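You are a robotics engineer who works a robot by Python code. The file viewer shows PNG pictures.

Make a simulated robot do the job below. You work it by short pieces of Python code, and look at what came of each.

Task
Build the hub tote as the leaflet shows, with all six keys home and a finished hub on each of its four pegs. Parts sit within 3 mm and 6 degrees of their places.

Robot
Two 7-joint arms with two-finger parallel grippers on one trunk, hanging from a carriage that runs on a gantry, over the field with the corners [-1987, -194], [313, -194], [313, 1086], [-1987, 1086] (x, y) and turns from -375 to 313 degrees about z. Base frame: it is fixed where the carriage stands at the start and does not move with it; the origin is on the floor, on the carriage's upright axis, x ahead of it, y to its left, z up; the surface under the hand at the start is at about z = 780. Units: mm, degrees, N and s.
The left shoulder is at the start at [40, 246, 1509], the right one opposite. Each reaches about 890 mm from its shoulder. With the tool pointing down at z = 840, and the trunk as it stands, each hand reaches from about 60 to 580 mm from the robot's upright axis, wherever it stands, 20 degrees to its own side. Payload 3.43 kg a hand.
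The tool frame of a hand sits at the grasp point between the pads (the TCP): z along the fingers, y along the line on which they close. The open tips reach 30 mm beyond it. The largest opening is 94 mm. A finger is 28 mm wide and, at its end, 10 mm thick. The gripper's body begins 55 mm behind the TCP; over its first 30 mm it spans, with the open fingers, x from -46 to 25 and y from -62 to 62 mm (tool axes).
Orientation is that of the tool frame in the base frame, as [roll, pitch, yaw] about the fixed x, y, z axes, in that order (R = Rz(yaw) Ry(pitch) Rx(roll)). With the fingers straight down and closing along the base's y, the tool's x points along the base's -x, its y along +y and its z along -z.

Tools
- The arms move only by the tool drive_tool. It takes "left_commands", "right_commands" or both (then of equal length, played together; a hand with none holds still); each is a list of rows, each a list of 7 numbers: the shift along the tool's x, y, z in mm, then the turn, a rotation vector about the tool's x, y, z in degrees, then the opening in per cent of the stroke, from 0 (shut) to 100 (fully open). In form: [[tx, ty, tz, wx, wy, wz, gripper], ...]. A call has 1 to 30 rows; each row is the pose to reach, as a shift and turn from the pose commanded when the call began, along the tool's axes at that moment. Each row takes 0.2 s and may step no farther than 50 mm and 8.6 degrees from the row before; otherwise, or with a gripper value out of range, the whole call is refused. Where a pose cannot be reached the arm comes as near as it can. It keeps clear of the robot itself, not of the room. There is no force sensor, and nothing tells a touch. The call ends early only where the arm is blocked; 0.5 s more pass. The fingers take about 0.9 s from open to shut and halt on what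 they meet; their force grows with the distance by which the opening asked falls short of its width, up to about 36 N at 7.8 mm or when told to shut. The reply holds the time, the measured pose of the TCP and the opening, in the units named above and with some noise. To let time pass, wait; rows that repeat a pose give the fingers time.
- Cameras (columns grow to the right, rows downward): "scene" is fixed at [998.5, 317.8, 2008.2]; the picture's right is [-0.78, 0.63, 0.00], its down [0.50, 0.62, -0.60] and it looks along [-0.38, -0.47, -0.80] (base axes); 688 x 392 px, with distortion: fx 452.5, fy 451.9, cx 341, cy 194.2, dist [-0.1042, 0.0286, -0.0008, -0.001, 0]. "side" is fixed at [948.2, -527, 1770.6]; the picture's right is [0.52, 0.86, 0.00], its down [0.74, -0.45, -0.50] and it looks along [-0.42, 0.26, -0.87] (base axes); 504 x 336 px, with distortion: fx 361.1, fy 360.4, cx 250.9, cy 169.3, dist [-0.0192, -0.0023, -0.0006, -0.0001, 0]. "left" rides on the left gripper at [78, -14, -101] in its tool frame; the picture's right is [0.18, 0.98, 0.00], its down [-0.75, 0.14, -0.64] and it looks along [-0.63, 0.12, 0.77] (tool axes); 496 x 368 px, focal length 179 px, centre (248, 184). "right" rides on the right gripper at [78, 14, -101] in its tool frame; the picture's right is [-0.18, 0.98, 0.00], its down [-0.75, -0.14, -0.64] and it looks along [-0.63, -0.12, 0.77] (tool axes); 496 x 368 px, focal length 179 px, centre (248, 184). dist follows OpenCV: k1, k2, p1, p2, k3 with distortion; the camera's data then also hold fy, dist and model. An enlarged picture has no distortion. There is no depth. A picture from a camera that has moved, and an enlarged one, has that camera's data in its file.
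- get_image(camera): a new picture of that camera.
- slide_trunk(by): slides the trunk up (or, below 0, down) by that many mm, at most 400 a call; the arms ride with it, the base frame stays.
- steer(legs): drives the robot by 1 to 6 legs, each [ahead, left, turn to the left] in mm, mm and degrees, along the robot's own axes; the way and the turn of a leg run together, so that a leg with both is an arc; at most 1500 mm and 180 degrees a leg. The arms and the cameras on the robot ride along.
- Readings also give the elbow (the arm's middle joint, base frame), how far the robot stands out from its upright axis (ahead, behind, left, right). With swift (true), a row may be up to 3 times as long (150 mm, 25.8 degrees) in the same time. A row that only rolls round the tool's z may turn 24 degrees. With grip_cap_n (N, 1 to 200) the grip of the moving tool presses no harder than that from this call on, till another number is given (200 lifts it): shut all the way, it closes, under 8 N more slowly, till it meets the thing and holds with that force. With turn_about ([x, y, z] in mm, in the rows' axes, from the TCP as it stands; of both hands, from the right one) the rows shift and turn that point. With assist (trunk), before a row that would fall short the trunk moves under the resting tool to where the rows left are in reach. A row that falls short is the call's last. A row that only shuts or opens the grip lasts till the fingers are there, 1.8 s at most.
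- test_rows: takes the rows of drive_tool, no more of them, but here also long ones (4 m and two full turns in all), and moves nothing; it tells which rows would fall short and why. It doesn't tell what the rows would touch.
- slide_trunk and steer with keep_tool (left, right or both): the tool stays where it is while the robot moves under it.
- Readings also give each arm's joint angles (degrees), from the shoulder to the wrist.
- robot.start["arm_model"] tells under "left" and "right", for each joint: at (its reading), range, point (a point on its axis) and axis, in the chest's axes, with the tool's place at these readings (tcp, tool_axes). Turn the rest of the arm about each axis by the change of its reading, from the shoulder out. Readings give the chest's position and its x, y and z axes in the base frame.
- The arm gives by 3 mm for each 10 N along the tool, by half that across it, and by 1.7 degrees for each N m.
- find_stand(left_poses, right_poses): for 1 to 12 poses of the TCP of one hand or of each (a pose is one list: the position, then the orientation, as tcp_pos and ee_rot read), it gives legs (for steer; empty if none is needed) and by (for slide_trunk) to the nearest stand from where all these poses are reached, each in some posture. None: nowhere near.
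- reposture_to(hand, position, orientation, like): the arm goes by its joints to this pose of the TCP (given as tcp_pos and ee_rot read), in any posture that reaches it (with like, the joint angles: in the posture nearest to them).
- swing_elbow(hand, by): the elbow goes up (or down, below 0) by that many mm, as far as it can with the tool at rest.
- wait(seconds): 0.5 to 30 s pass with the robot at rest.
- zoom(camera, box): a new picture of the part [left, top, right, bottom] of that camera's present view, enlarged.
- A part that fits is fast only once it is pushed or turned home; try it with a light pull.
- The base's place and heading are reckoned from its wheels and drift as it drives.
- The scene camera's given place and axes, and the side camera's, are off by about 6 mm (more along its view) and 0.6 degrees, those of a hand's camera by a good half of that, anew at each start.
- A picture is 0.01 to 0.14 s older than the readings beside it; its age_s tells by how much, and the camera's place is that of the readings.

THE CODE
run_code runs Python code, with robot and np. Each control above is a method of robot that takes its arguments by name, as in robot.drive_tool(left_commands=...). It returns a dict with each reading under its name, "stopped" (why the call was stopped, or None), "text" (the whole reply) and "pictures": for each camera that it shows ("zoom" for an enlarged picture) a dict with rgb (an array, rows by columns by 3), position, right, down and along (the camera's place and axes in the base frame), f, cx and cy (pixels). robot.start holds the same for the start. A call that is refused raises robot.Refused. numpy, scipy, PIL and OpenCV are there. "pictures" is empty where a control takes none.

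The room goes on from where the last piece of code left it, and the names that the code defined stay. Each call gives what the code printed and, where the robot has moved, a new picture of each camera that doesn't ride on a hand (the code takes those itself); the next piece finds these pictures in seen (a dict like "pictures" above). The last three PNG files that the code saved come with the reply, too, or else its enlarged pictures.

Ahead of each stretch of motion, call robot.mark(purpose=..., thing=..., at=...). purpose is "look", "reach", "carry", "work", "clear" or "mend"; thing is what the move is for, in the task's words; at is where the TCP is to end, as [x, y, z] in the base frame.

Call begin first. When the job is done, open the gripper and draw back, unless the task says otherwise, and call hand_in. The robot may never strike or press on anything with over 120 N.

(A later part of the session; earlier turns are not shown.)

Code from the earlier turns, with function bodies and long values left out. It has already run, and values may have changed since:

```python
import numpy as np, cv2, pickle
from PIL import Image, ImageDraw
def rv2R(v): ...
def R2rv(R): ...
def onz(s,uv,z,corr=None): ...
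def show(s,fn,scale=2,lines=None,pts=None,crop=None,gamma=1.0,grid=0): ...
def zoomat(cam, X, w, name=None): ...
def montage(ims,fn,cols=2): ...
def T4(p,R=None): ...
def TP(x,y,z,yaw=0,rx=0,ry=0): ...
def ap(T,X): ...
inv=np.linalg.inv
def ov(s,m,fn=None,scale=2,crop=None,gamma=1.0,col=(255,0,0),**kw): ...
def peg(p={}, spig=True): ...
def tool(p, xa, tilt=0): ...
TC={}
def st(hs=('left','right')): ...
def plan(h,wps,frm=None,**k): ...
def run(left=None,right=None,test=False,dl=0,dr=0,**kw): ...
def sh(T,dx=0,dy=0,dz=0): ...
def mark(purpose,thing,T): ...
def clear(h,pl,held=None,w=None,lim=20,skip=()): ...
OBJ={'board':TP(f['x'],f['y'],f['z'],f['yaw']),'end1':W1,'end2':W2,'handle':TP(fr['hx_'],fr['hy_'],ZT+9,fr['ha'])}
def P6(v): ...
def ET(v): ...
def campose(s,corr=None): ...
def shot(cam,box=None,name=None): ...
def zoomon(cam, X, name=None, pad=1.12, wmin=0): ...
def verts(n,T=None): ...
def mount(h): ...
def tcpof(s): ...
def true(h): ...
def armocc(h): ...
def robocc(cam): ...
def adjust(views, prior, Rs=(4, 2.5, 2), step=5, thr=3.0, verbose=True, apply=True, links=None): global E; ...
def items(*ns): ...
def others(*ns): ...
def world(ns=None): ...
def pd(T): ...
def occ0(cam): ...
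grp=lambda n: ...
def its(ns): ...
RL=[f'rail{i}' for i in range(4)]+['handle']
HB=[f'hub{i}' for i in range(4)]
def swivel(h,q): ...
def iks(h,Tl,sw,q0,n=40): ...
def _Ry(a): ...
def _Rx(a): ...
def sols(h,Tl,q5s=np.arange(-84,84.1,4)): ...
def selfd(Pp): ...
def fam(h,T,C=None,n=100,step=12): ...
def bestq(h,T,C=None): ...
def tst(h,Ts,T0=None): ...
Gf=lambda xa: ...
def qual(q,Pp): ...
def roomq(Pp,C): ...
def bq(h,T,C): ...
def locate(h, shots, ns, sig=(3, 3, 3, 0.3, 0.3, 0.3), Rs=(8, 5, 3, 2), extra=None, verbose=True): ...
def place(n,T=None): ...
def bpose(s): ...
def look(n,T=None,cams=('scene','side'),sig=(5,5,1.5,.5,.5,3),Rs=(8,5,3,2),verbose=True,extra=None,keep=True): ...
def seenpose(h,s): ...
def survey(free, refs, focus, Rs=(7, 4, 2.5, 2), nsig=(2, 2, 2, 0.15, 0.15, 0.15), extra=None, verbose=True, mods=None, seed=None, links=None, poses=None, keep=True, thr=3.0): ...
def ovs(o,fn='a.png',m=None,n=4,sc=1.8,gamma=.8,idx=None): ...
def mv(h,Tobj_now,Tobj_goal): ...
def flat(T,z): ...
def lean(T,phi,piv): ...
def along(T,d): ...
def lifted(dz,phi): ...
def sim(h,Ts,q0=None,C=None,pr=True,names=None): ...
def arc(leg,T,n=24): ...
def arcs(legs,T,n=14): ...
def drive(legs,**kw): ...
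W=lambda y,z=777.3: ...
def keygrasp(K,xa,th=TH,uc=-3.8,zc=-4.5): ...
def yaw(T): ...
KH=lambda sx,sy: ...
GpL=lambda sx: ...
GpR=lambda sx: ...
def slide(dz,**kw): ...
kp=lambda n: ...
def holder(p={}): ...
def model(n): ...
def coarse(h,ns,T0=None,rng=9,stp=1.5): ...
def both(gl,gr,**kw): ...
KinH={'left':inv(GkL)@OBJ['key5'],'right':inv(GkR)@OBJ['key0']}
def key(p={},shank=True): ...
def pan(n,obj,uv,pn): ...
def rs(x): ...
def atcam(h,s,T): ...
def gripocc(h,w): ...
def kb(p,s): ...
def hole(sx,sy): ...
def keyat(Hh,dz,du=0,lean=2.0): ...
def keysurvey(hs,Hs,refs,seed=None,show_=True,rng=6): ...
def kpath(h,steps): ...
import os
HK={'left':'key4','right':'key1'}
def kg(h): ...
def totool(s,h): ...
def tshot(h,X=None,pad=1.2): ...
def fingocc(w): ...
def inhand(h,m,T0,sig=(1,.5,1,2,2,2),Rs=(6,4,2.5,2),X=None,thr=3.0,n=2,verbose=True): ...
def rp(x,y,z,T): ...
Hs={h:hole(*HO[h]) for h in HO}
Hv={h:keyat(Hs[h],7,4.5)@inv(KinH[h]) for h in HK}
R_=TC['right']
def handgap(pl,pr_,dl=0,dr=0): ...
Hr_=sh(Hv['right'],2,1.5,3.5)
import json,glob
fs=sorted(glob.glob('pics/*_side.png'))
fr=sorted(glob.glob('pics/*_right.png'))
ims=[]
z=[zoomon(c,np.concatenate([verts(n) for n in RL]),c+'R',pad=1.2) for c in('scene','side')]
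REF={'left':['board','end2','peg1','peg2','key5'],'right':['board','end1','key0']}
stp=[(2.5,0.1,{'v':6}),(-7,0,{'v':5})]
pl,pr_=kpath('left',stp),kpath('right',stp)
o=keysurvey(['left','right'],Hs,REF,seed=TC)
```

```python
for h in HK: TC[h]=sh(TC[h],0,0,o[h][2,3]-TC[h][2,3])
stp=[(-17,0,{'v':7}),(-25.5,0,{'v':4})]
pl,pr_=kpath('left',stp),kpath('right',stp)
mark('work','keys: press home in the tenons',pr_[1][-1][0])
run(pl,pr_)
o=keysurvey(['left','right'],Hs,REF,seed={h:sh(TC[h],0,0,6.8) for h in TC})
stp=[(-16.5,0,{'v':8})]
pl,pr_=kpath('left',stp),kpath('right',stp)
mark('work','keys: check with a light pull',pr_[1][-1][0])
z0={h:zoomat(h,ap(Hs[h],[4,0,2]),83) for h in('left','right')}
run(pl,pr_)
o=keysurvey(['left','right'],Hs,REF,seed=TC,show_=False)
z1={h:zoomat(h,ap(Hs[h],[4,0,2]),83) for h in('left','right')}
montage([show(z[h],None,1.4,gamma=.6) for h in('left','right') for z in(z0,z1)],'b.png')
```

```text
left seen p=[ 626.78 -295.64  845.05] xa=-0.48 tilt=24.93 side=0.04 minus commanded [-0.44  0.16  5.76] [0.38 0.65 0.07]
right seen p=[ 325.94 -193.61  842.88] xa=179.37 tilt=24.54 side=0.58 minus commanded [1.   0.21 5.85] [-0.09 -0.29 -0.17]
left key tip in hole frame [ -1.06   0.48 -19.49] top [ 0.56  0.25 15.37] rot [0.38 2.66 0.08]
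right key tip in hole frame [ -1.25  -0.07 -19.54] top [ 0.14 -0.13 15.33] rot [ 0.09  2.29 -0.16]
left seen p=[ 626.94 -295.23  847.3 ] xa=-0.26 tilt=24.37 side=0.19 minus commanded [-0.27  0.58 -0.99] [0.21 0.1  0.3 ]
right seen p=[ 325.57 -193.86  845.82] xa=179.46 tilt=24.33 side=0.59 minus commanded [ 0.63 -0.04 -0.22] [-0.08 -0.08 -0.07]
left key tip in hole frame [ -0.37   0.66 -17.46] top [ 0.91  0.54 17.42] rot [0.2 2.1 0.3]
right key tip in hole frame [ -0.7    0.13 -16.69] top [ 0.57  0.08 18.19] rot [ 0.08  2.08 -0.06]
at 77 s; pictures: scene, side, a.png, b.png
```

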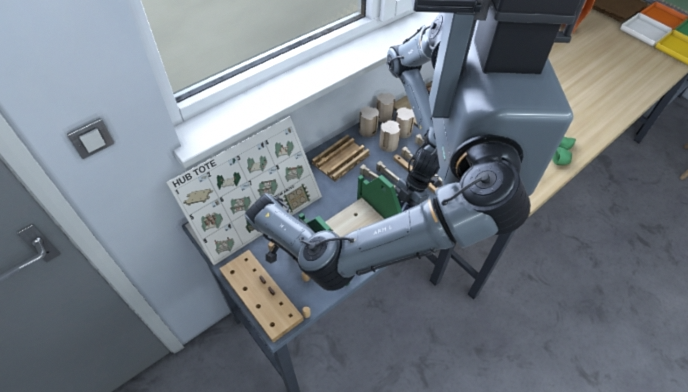

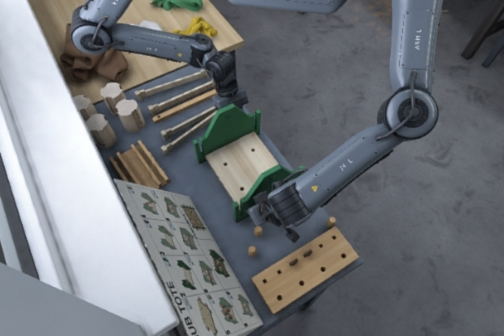

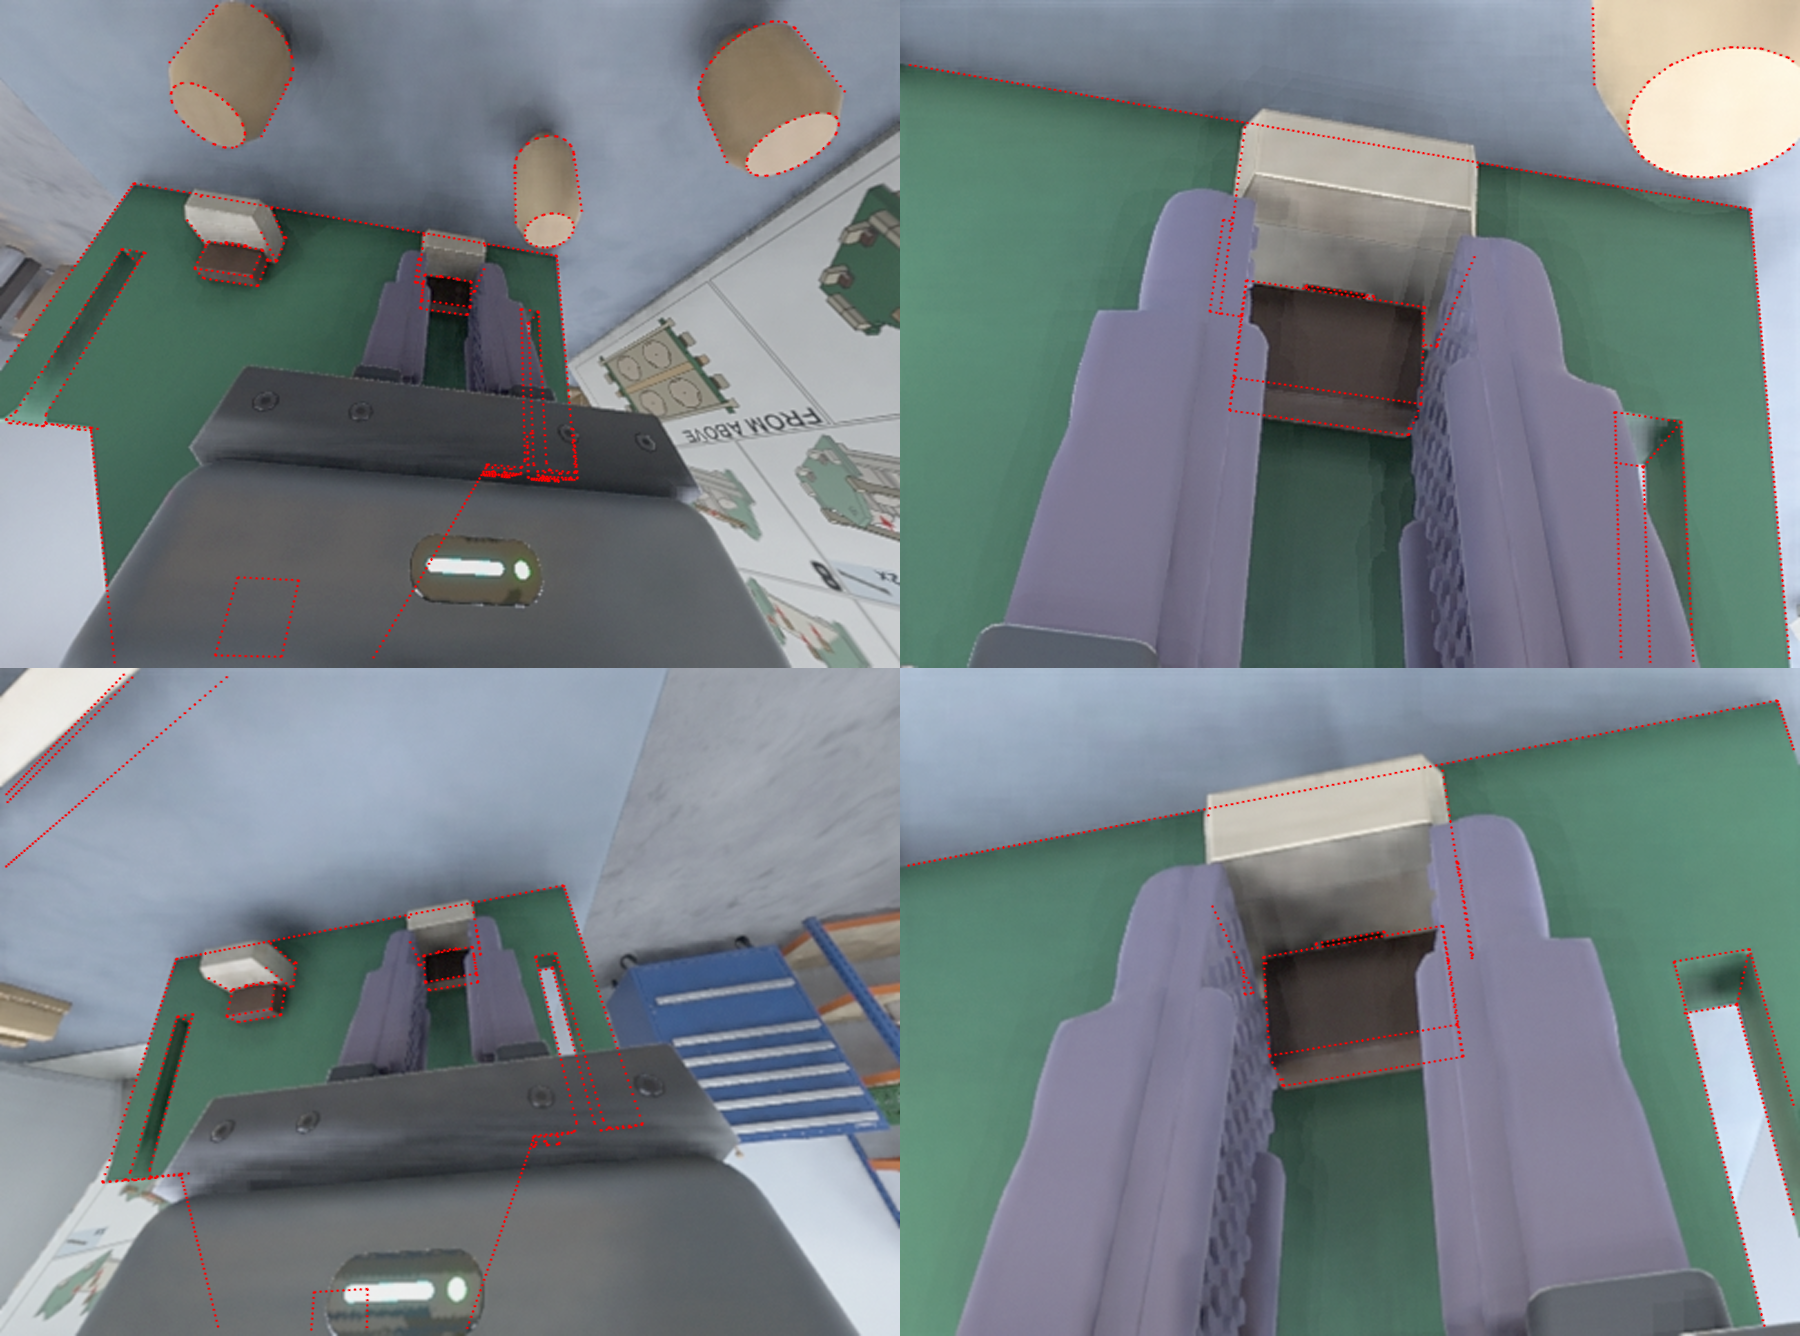

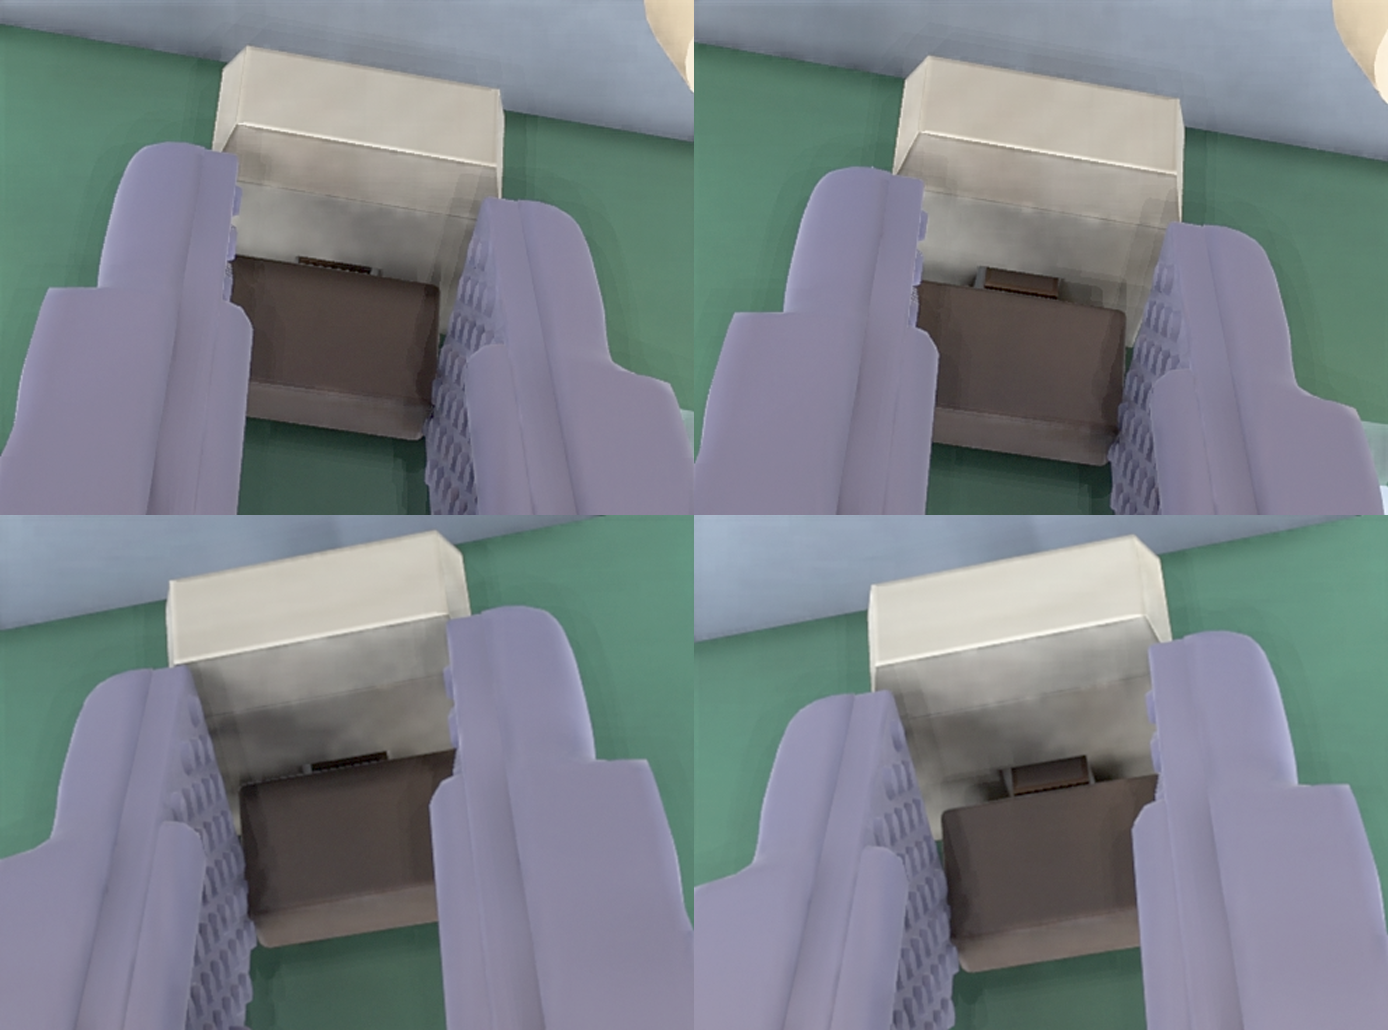

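```python
stp=[(-20.0,0,{'v':7})]
pl,pr_=kpath('left',stp),kpath('right',stp)
mark('work','keys: press home in the tenons',pl[1][-1][0])
run(pl,pr_)
mark('clear','keys',TC['left'])
both(34,34); st()
for h in('left','right'): place(HK[h],keyat(Hs[h],-18.9,0,0))
o=survey({HK[h]:(.5,1,1.5,2,.5,2) for h in HK},sorted({r for h in REF for r in REF[h]}),{h:[None,ap(Hs[h],[[x,y,z] for x in(-6,25) for y in(-22,22) for z in(-14,42)])] for h in HK},nsig=(1.5,1.5,1.5,.2,.2,.3),Rs=(4,3,2.5,2),seed=TC,verbose=False)
for h in HK: d=inv(Hs[h])@OBJ[HK[h]]; print(h,'top in hole frame',d[:3,3],R2rv(d[:3,:3])); TC[h]=o[h]
ovs(o,gamma=.65)
def zz(cam,ns,name=None,pad=1.2): return zoomon(cam,np.concatenate([verts(n) for n in ns]),name,pad=pad)
z=[zz(c,g) for c in('scene','side') for g in(RL,HB)]
montage([ov(s,world(),None,800/s['rgb'].shape[1]) for s in z],'c.png')
```

```text
left p=[ 626.65 -295.01  847.6 ] xa=-0.18 tilt=24.10 side=0.25 w 33.8 q [58.9, 9.9, -95.0, 59.5, -66.0, 3.2, -3.4]
right p=[ 324.16 -192.49  846.  ] xa=179.99 tilt=24.60 side=0.58 w 33.6 q [21.8, 46.6, -120.1, 122.2, 43.2, -54.0, 30.5]
t 78.4 chest [304.3, -36.5, 1396.2] base [304.0, -34.8, -40.4]
key4 [ 606.31 -295.49  826.79] yaw=-0.91 up=[-0.24 -0.57]
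key1 [ 346.93 -193.38  826.89] yaw=179.65 up=[0.15 0.19]
left seen p=[ 628.2  -296.41  844.38] xa=-0.32 tilt=24.34 side=0.21 minus commanded [ 0.98 -0.61 -0.41] [0.19 0.06 0.24]
right seen p=[ 324.99 -192.85  842.88] xa=179.67 tilt=24.30 side=0.57 minus commanded [0.05 0.97 0.35] [-0.1  -0.05  0.14]
left top in hole frame [ 0.68  0.32 15.82] [ 0.57 -0.23 -0.43]
right top in hole frame [ 0.64 -0.27 15.91] [ 0.19 -0.15  0.13]
at 78 s; pictures: scene, side, a.png, c.png
```

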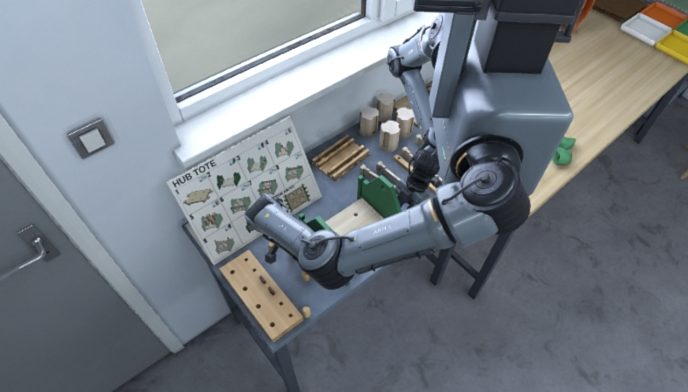

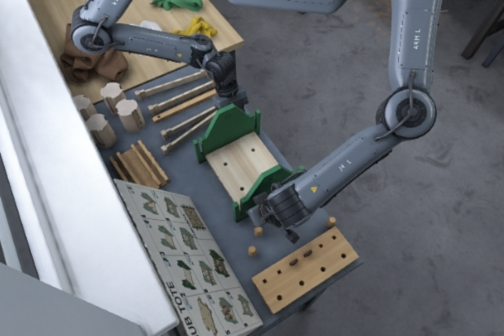

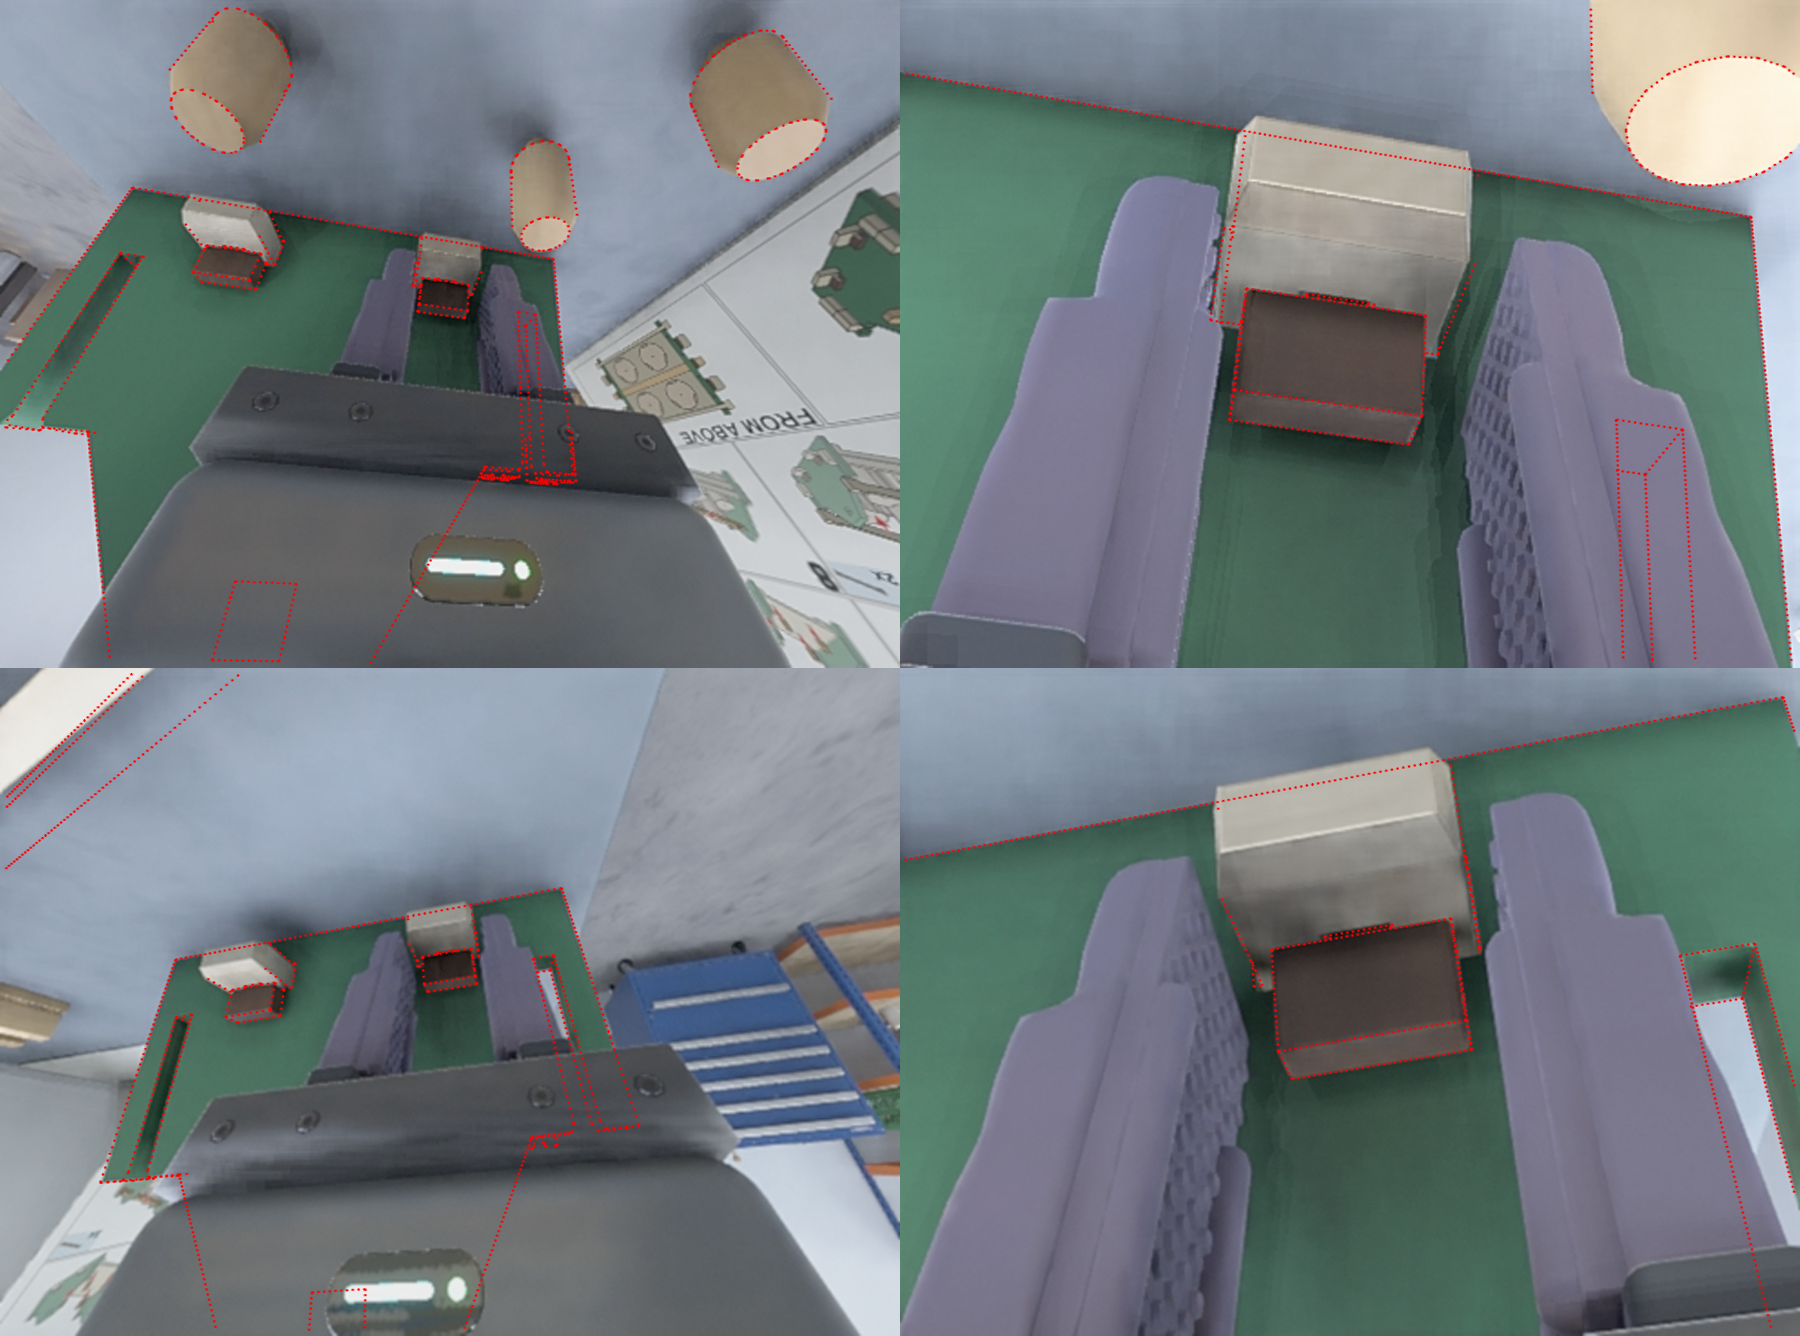

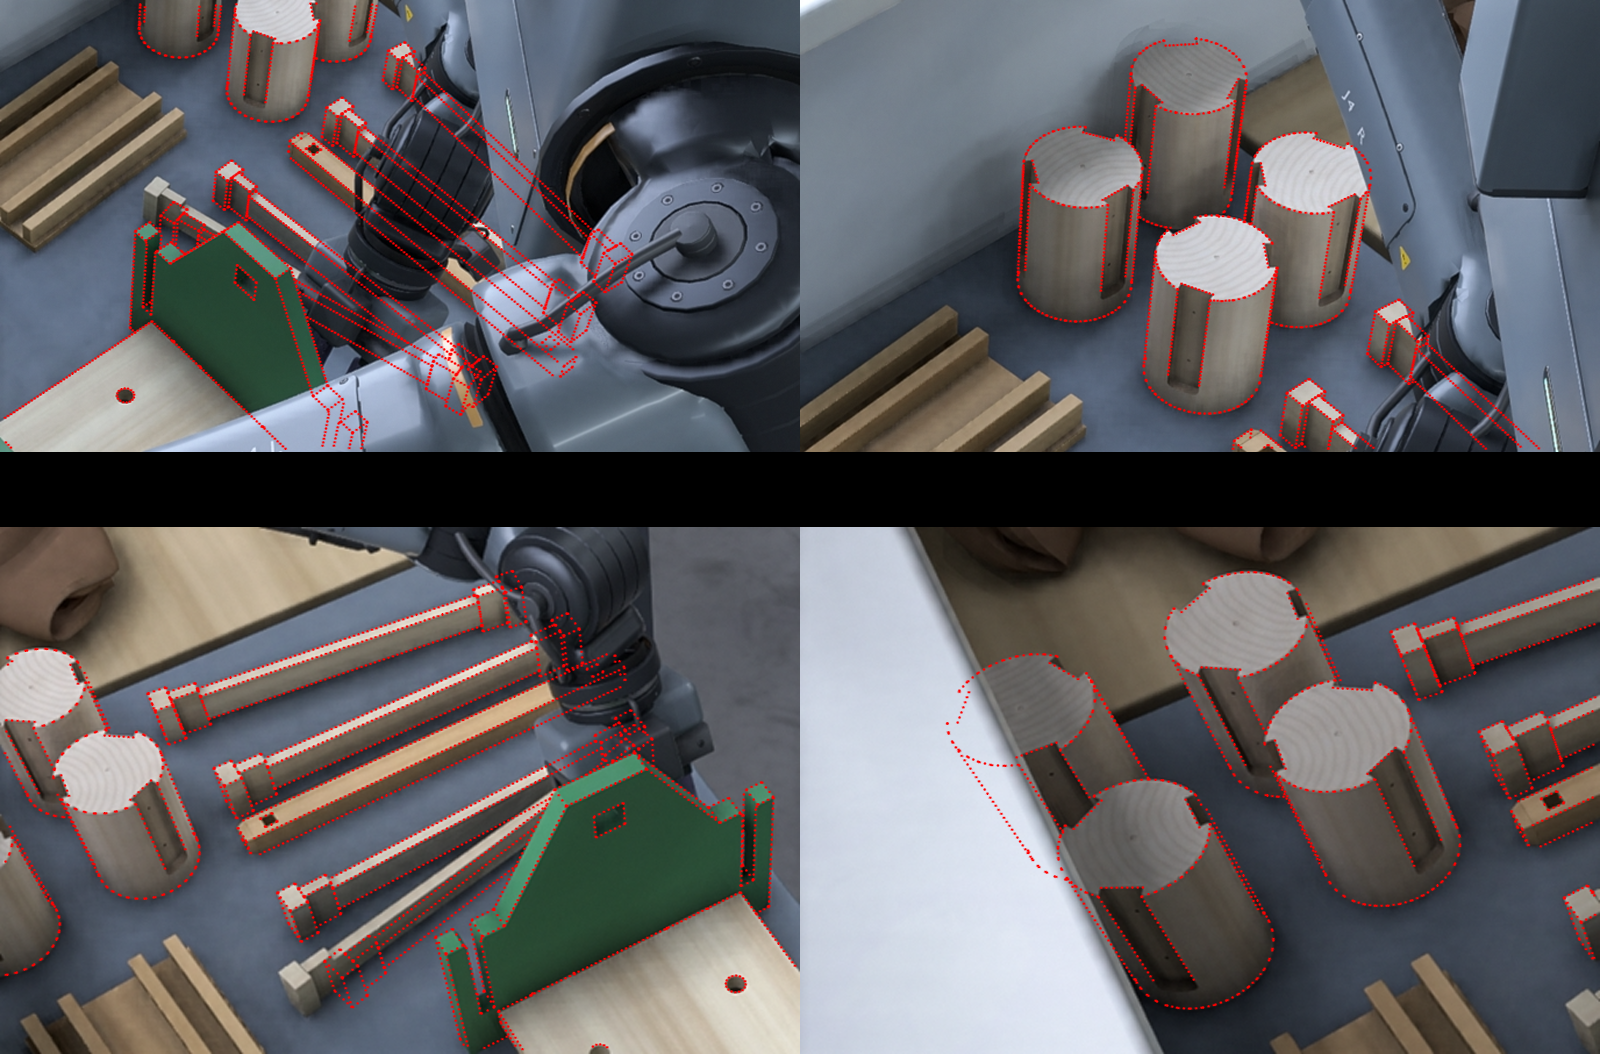

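```python
s=z[2]
a=onz(s,np.array([292,970-527])*s['rgb'].shape[1]/800,812.8); b=onz(s,np.array([555,792-527])*s['rgb'].shape[1]/800,806.8); print(a,b)
d=(b-a)[:2]; d/=np.linalg.norm(d); c=a[:2]+d*132.5; place('rail0',TP(c[0],c[1],OBJ['rail0'][2,3],np.degrees(np.arctan2(d[1],d[0]))-90)); print(pd(OBJ['rail0']))
o=survey({'rail0':(4,4,0,0,0,2),'rail1':(2,2,0,0,0,1)},['rail2','handle','end1'],{'side':[np.r_[verts('rail0'),verts('rail1')]],'scene':[np.r_[verts('rail0'),verts('rail1')]]},Rs=(5,3,2))
ovs(o,'a.png')
HOLE={k:flat(OBJ['board'],OBJ['board'][2,3])@TP(sx*50,sy*50,0) for k,(sx,sy) in dict(A=(1,-1),B=(1,1),C=(-1,-1),D=(-1,1)).items()}
for k in HOLE: print(k,HOLE[k][:3,3])
P=lambda n:OBJ[n][:3,3]
for xa in(-90,90,0):
    print('xa',xa)
    seq=[];nm=[]
    for n,k in(('peg1','A'),('peg0','B'),('peg2','C'),('peg3','D')):
        hp=HOLE[k][:3,3]; p=P(n)
        seq+=[tool(p+[0,0,40],xa),tool(p+[0,0,8],xa),tool([594,(p[1]+hp[1])/2,990],xa),tool(hp+[0,0,42],xa),tool([594,(p[1]+hp[1])/2,990],xa)]; nm+=[n+'pre',n,'via',k,'via']
    sim('left',seq,names=nm)
```

```text
[ 270.3  -432.72  812.8 ] [ 226.79 -216.6   806.8 ]
[ 244.15 -302.82  776.6 ] yaw=11.39 up=[0. 0.]
si/rail0:204:0.16 si/rail1:192:0.14 si/rail2:171:0.14 si/handle:182:0.13 si/end1:247:0.42 sc/rail0:116:0.24 sc/rail1:127:0.29 sc/rail2:7:0.28 sc/handle:61:0.17 sc/end1:211:0.51
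  rail0 [ 2.53 -0.68  0.    0.    0.    0.6 ] +- [0.07 0.11 0.   0.   0.   0.05]
  rail1 [-0.41  0.03  0.    0.    0.    0.09] +- [0.09 0.1  0.   0.   0.   0.06]
rail0 [ 246.76 -302.99  776.6 ] yaw=11.99 up=[0. 0.]
rail1 [ 210.66 -276.01  776.6 ] yaw=3.06 up=[0. 0.]
A [ 426.19 -294.31  810.88]
B [ 526.18 -295.14  810.88]
C [ 427.02 -194.31  810.88]
D [ 527.02 -195.15  810.88]
xa -90
   peg1pre [  75    1 -121   68  -55   -3  -69] minqual 17 self 109 elbow [ 728  -99 1294] 
   peg1 [  72   -1 -123   62  -53   -2  -72] minqual 21 self 103 elbow [ 714 -103 1273] 
   via [  86    4 -111   94  -69   -5  -50] minqual 15 self 118 elbow [ 750  -96 1363] 
   A [  66  -16 -121   79  -62  -18  -43] minqual 6 self 68 elbow [ 633 -150 1254] 
   via [  86    4 -111   94  -69   -5  -50] minqual 8 self 118 elbow [ 750  -96 1364] 
   peg0pre [  74   -6 -123   49  -56    7  -78] minqual 16 self 93 elbow [ 694 -126 1286] 
   peg0 [  69  -10 -126   39  -53   10  -80] minqual 13 self 84 elbow [ 670 -132 1261] 
   via [  86    2 -110   88  -69   -4  -53] minqual 14 self 112 elbow [ 738 -108 1359] 
   B [  70   -5 -120   80  -59  -15  -53] minqual 15 self 94 elbow [ 694 -118 1268] 
   via [  86    2 -110   88  -69   -4  -53] minqual 14 self 112 elbow [ 738 -108 1359] 
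   peg2pre [  76   18 -122   89  -53  -13  -68] minqual 15 self 141 elbow [ 787  -20 1302] 
   peg2 [  73   16 -124   84  -50  -13  -71] minqual 23 self 137 elbow [ 776  -25 1281] 
   via [  86   17 -113  115  -69  -13  -44] minqual 14 self 141 elbow [ 793  -34 1362] 
   C [  64   -6 -123   98  -63  -29  -34] minqual 15 self 88 elbow [ 677 -112 1237] 
   via [  86   17 -113  115  -69  -13  -44] minqual 15 self 141 elbow [ 792  -34 1362] 
   peg3pre [  78   34 -126   97  -49  -14  -80] minqual 16 self 171 elbow [ 821   72 1318] 
   peg3 [  74   32 -126   91  -45  -14  -82] minqual 20 self 167 elbow [ 814   63 1298] 
   via [  86   22 -115  123  -69  -17  -42] minqual 14 self 151 elbow [ 807   -4 1361] 
   D [  69    7 -122  100  -59  -26  -48] minqual 16 self 118 elbow [ 742  -63 1259] 
   via [  86   22 -115  123  -69  -17  -42] minqual 14 self 151 elbow [ 807   -4 1360] 
xa 90
   peg1pre [ 53   6 -79  61 -75 -34  87] minqual 9 self 108 elbow [ 709  -47 1197] 
   peg1 [ 52   5 -81  55 -69 -33  82] minqual 11 self 104 elbow [ 697  -51 1189] 
   via [ 76   7 -99  91 -80 -14 125] minqual 4 self 120 elbow [ 752  -79 1312] 
   A [  59  -12 -111   77  -69  -27  130] minqual 4 self 71 elbow [ 636 -126 1217] 
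   via [ 76   7 -99  91 -80 -14 125] minqual 4 self 120 elbow [ 752  -79 1312] 
   peg0pre [  68   -4 -109   45  -63   -4   92] minqual 6 self 94 elbow [ 694 -115 1263] 
   peg0 [  65   -8 -112   34  -60   -1   88] minqual 14 self 83 elbow [ 667 -124 1244] 
   via [ 76   4 -98  85 -80 -13 122] minqual 3 self 114 elbow [ 739  -93 1309] 
   B [  62   -1 -108   78  -67  -24  119] minqual 5 self 97 elbow [ 695  -91 1228] 
   via [ 76   4 -97  85 -80 -13 122] minqual 3 self 114 elbow [ 739  -93 1309] 
   peg2pre [  66   22 -107   87  -63  -21  104] minqual 4 self 146 elbow [ 783   12 1258] 
   peg2 [  64   20 -108   82  -59  -21  100] minqual 22 self 141 elbow [ 773    7 1242] 
   via [ 74  20 -99 113 -82 -19 133] minqual 2 self 145 elbow [ 792  -10 1302] 
   C [  55   -1 -113   97  -72  -37  139] minqual 2 self 93 elbow [ 680  -74 1193] 
   via [ 74  20 -99 113 -82 -19 133] minqual 2 self 145 elbow [ 792  -10 1302] 
   peg3pre [  66   39 -107   95  -59  -21   93] minqual 3 self 176 elbow [ 812  109 1274] 
   peg3 [  63   37 -108   90  -55  -21   90] minqual 26 self 172 elbow [ 804  101 1258] 
   via [  75   26 -103  121  -80  -21  136] minqual 3 self 155 elbow [ 805   20 1308] 
   D [  60   12 -111   99  -67  -33  126] minqual 4 self 123 elbow [ 741  -29 1220] 
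   via [  75   26 -103  121  -81  -21  136] minqual 3 self 155 elbow [ 805   20 1307] 
xa 0
   peg1pre [  64    6 -100   64  -67  -18    8] minqual 16 self 112 elbow [ 727  -69 1243] 
   peg1 [  61    3 -102   58  -63  -17    4] minqual 18 self 106 elbow [ 712  -74 1228] 
   via [ 76   7 -98  91 -81 -14  34] minqual 3 self 120 elbow [ 752  -78 1308] 
   A [  58  -12 -110   77  -70  -27   40] minqual 4 self 71 elbow [ 636 -124 1214] 
   via [ 76   7 -98  91 -81 -14  34] minqual 3 self 120 elbow [ 752  -78 1308] 
   peg0pre [  68   -4 -108   44  -63   -5    1] minqual 5 self 94 elbow [ 694 -114 1261] 
   peg0 [  64   -8 -110   34  -60   -2   -3] minqual 14 self 83 elbow [ 667 -124 1243] 
   via [ 75   4 -97  85 -81 -14  31] minqual 2 self 114 elbow [ 739  -92 1306] 
   B [  61   -1 -107   78  -67  -25   29] minqual 4 self 97 elbow [ 695  -89 1226] 
   via [ 75   4 -97  85 -81 -14  31] minqual 2 self 114 elbow [ 739  -92 1306] 
   peg2pre [  66   22 -105   87  -64  -21   13] minqual 4 self 146 elbow [ 783   14 1255] 
   peg2 [  63   21 -107   82  -60  -21   10] minqual 22 self 141 elbow [ 773    9 1239] 
   via [  75   20 -101  113  -81  -19   43] minqual 3 self 145 elbow [ 792  -12 1308] 
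   C [  56   -1 -114   97  -71  -36   50] minqual 3 self 93 elbow [ 680  -78 1197] 
   via [  75   20 -101  113  -81  -19   43] minqual 3 self 145 elbow [ 792  -12 1308] 
   peg3pre [  67   39 -109   95  -58  -20    4] minqual 5 self 176 elbow [ 813  105 1279] 
   peg3 [  64   37 -110   90  -54  -20    1] minqual 27 self 172 elbow [ 806   97 1262] 
   via [  74   26 -102  121  -81  -22   46] minqual 2 self 155 elbow [ 805   21 1304] 
   D [  60   12 -110   99  -67  -33   35] minqual 4 self 123 elbow [ 740  -26 1217] 
   via [  74   26 -102  121  -81  -22   45] minqual 2 self 155 elbow [ 805   22 1303]
at 78 s; pictures: a.png
```

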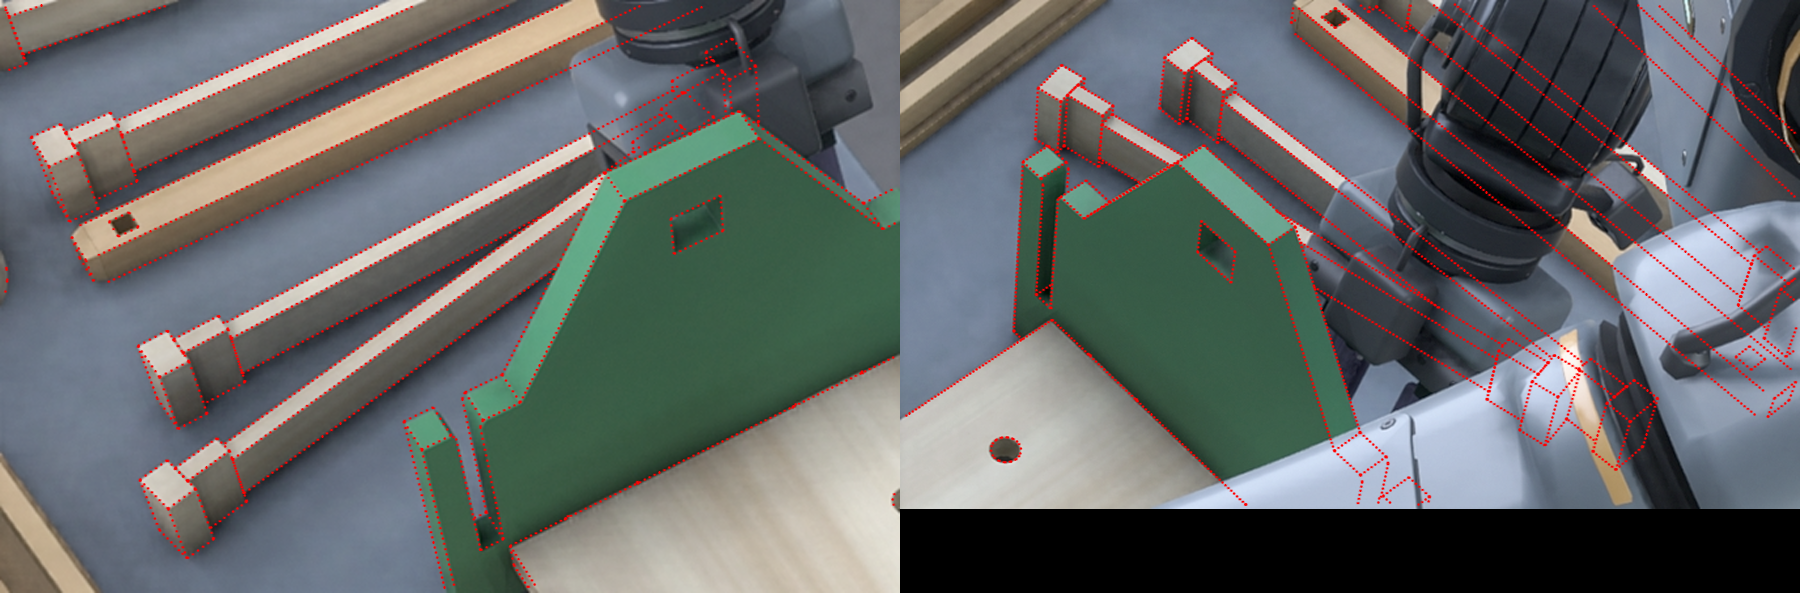

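```python
def pg(n,xa=-90,dz=8): return tool(P(n)+[0,0,dz],xa)
L_=TC['left']; G=pg('peg1',-45); Gp=sh(G,0,0,40)
mid=tool([655,-312,885],-15,14)
pl=plan('left',[(sh(L_,6,0,22),{'v':20}),(mid,{'g':36}),(sh(Gp,0,0,3),{}),(Gp,{})],sm=2)
clear('left',pl,lim=14); clear('left',plan('left',[G],frm=Gp),w=36,lim=14)
R_=TC['right']
for T in(tool([250,-330,930],185,8),tool([250,-330,900],190,10),tool([200,-380,900],195,5),tool([109,-475,920],204,0)):
    sim('right',[sh(R_,-6,0,22),T])
```

```text
left 11 rows; near: {'finger-board': (4.7, 0), 'finger-end2': (4.0, 0), 'finger-key4': (4.1, 1), 'body-end2': (10.2, 0)}
left 3 rows; near: {'finger-peg1': (7.1, 1), 'body-end2': (10.7, 2)}
   0 [  21   47 -121  126   49  -56   25] minqual 18 self 138 elbow [  84 -473 1157] 
   1 [  44   77 -108  141  -32  -50   77] minqual 3 self 143 elbow [  13 -537 1315] 
   0 [  21   47 -121  126   49  -56   25] minqual 18 self 138 elbow [  84 -473 1157] 
   1 [  42   76 -113  135  -19  -47   61] minqual 8 self 163 elbow [  15 -535 1307] 
   0 [  21   47 -121  126   49  -56   25] minqual 18 self 138 elbow [  84 -473 1157] 
   1 [  46   85 -113  133  -26  -39   55] minqual 9 self 214 elbow [ -18 -525 1347] 
   0 [  21   47 -121  126   49  -56   25] minqual 18 self 138 elbow [  84 -473 1157] 
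   1 [  49  101 -110  126  -32  -24   35] minqual 9 self 231 elbow [ -71 -483 1413]
at 78 s; pictures: none, as the robot has not moved
```

```python
pr_=plan('right',[(sh(R_,-6,0,22),{'v':20}),(tool([275,-260,880],182,15),{'v':22})],sm=2)
clear('right',pr_,lim=14); run(pl,pr_,test=True)
mark('reach','peg',Gp)
run(pl,pr_); st()
def pegsurvey(n,refs,h='left',seed=None,free=True):
    sd=coarse(h,refs+[n],rng=6) if seed is None else seed
    o=survey({n:(1,1,0,0,0,0)} if free else {},refs+([] if free else [n]),{h:[None,verts(n)]},nsig=(1.5,1.5,1.5,.2,.2,.3),Rs=(4,3,2.5,2),seed={h:sd},verbose=False)
    return o
o=pegsurvey('peg1',['end2','board','peg0','peg2','key4','key5']); ovs(o)
```

```text
right 7 rows; near: {'finger-board': (3.3, 0), 'finger-end1': (4.1, 0), 'finger-key1': (4.1, 1), 'body-end1': (10.3, 0)}
test 11 rows: every row is in reach
left p=[ 660.35 -322.12  876.3 ] xa=-45.00 tilt=-0.10 side=-0.20 w 35.9 q [70.9, 4.4, -110.2, 68.5, -63.2, -10.3, -29.3]
right p=[ 273.46 -260.09  881.7 ] xa=-177.88 tilt=15.10 side=0.09 w 33.6 q [30.0, 64.5, -116.6, 133.4, 13.5, -56.7, 47.2]
t 81.1 chest [304.1, -36.5, 1396.8] base [304.0, -34.8, -40.4]
left coarse (np.float64(12.530941748003833), array([0. , 0. , 1.5]))
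peg1 [ 663.03 -323.41  824.1 ] yaw=0.00 up=[0. 0.]
left seen p=[ 662.68 -323.45  873.42] xa=-44.93 tilt=-0.06 side=-0.04 minus commanded [-0.49 -0.12  1.32] [-0.02 -0.07  0.07]
at 81 s; pictures: scene, side, a.png
```

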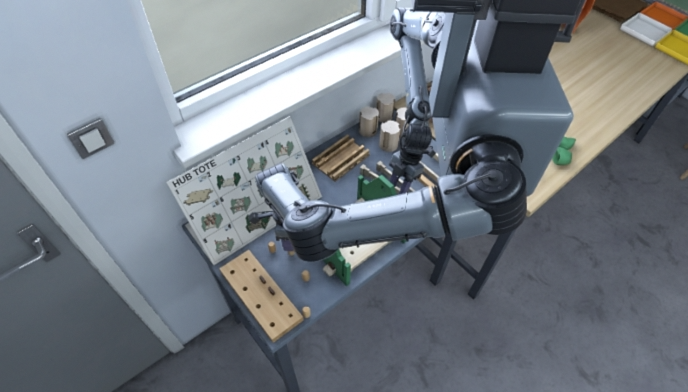

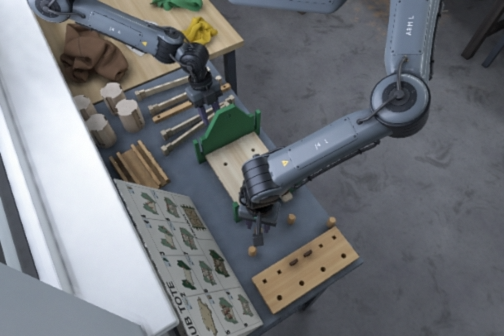

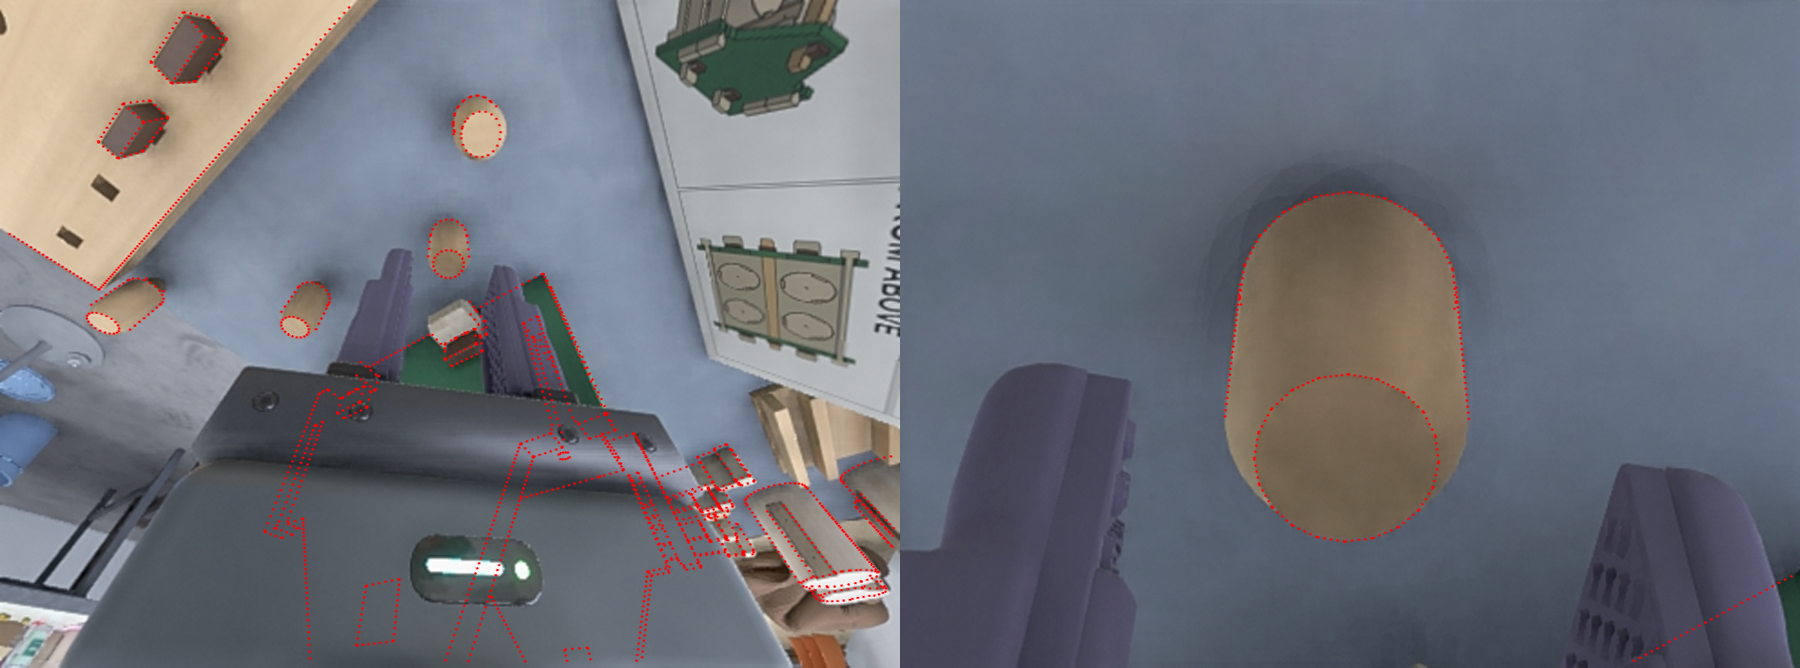

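```python
def withgrip(pl,g): return (pl[0],pl[1]+[(pl[1][-1][0],g)])
PinH={}
def pegpick(n,o,xa,dz=8,h='left'):
    TC[h]=o[h]; G=pg(n,xa,dz)
    pl=withgrip(plan(h,[(sh(G,0,0,20),{'v':16}),(G,{'v':14})],sm=1.5),0); clear(h,(pl[0],pl[1][:-1]),lim=10)
    mark('reach','peg',G); run(**{h:pl}); st([h])
    K0=inv(G)@OBJ[n]; PinH[h],im=inhand(h,peg(spig=False),K0,sig=(1,.4,1,1,1,0) ,X=ap(K0,np.concatenate(peg().S))); Image.fromarray(im).save('b.png')
    print('peg in hand',PinH[h][:3,3],PinH[h][:3,2])
pegpick('peg1',o,-45)
```

```text
left 5 rows; near: {'finger-peg1': (7.1, 2)}
left p=[ 660.15 -323.02  832.5 ] xa=-44.90 tilt=-0.10 side=-0.20 w 20.7 q [66.7, 1.4, -112.5, 60.5, -59.1, -9.7, -33.4]
t 83.0 chest [304.1, -36.4, 1396.8] base [304.0, -34.8, -40.4]
n [95, 94] med|r| 0.18 x=0.15(0.10) y=-0.19(0.07) z=-0.04(0.17) a=-0.29(0.08) b=0.11(0.09) c=0.00(0.00)
peg in hand [0.24 0.02 8.04] [-0. -0. -1.]
at 83 s; pictures: scene, side, b.png
```

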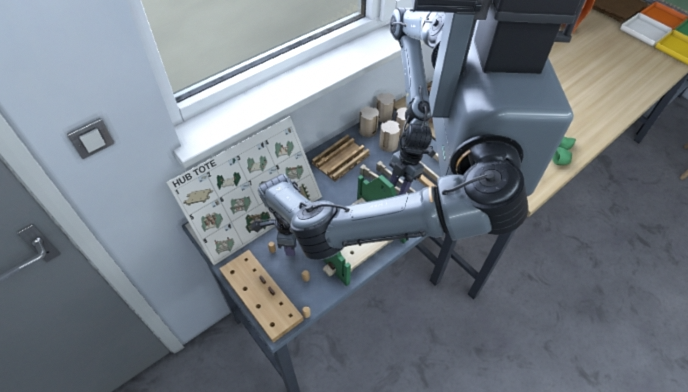

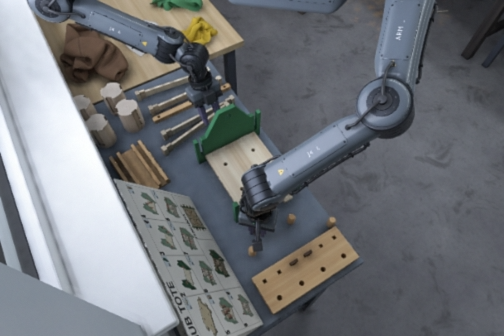

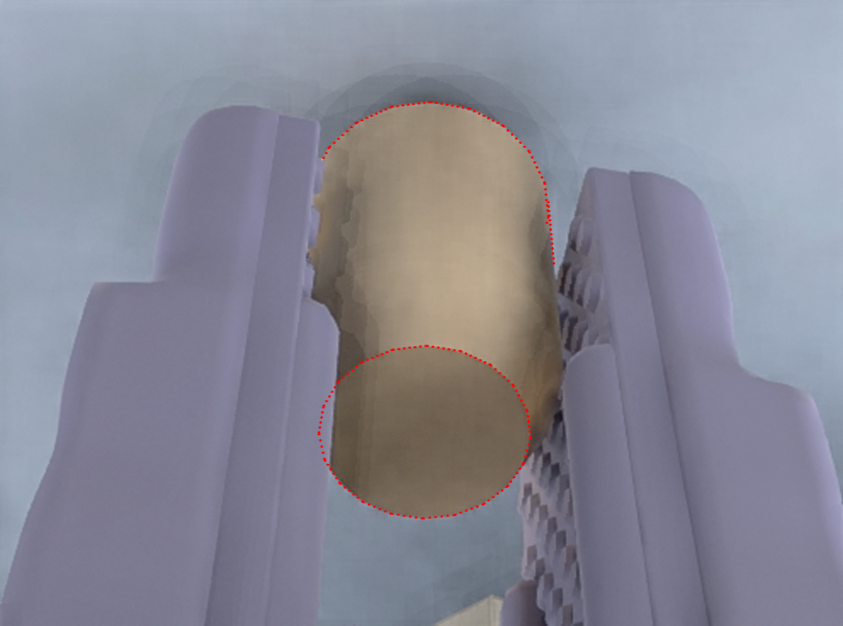

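```python
PL=47.3
def pegat(k,dz,xa,h='left'):
    # tool pose that has the peg's tip dz above the rim of hole k, with the peg upright
    z=PinH[h][:3,2]; T=tool([0,0,0],xa); a=T[:3,:3]@z; r=np.cross(a,[0,0,1.]); T[:3,:3]=rv2R(np.degrees(r))@T[:3,:3]
    T[:3,3]=HOLE[k][:3,3]+[0,0,dz]-T[:3,:3]@ap(PinH[h],[0,0,-PL]); return T
def smooth(T0,T1,pts,v=42.,ds=12.,rot=(0.15,0.9),v0=18.,v1=12.,g=None,gat=0.):
    # spline through pts; the turn runs over the part rot of the way; slow at both ends
    from scipy.interpolate import PchipInterpolator
    Q=np.array([T0[:3,3]]+[np.array(p,float) for p in pts]+[T1[:3,3]]); s=np.r_[0,np.cumsum(np.linalg.norm(np.diff(Q,axis=0),axis=1))]
    f=PchipInterpolator(s,Q); n=max(int(s[-1]/ds),2); ss=np.linspace(0,s[-1],n+1)[1:]; rv=R2rv(T0[:3,:3].T@T1[:3,:3]) if not isinstance(rot,dict) else None
    out=[]; done=g is None
    for u in ss:
        if rv is None: R=rot['f'](u/s[-1])
        else: R=T0[:3,:3]@rv2R(rv*np.clip((u/s[-1]-rot[0])/(rot[1]-rot[0]),0,1))
        op={'v':min(v,np.sqrt(v0**2+22*u),np.sqrt(v1**2+18*(s[-1]-u)))}
        if not done and u/s[-1]>=gat: op['g']=g; done=True
        out.append((T4(f(u),R),op))
    return out
def pegcarry(n,k,xa,pts,h='left',go=True,rot=(0.15,0.9)):
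    Hv=pegat(k,11,xa); pl=plan(h,smooth(TC[h],Hv,[TC[h][:3,3]+[0,0,25]]+pts+[Hv[:3,3]+[0,0,20]],rot=rot),sm=1.2)
    clear(h,pl,held=peg().tf(PinH[h]),w=21,skip=(n,),lim=15); run(**{h:pl},test=True); return pl
pl=pegcarry('peg1','A',-90,[(655,-332,925),(600,-338,972),(520,-322,962),(445,-299,925)],rot=(.2,.8))
```

```text
left 14 rows; near: {'body-end2': (10.5, 0), 'held-table': (6.2, 0), 'held-end2': (14.9, 4), 'body-end1': (10.6, 13), 'held-board': (13.3, 13)}
test 14 rows: every row is in reach
at 83 s; pictures: scene, side
```

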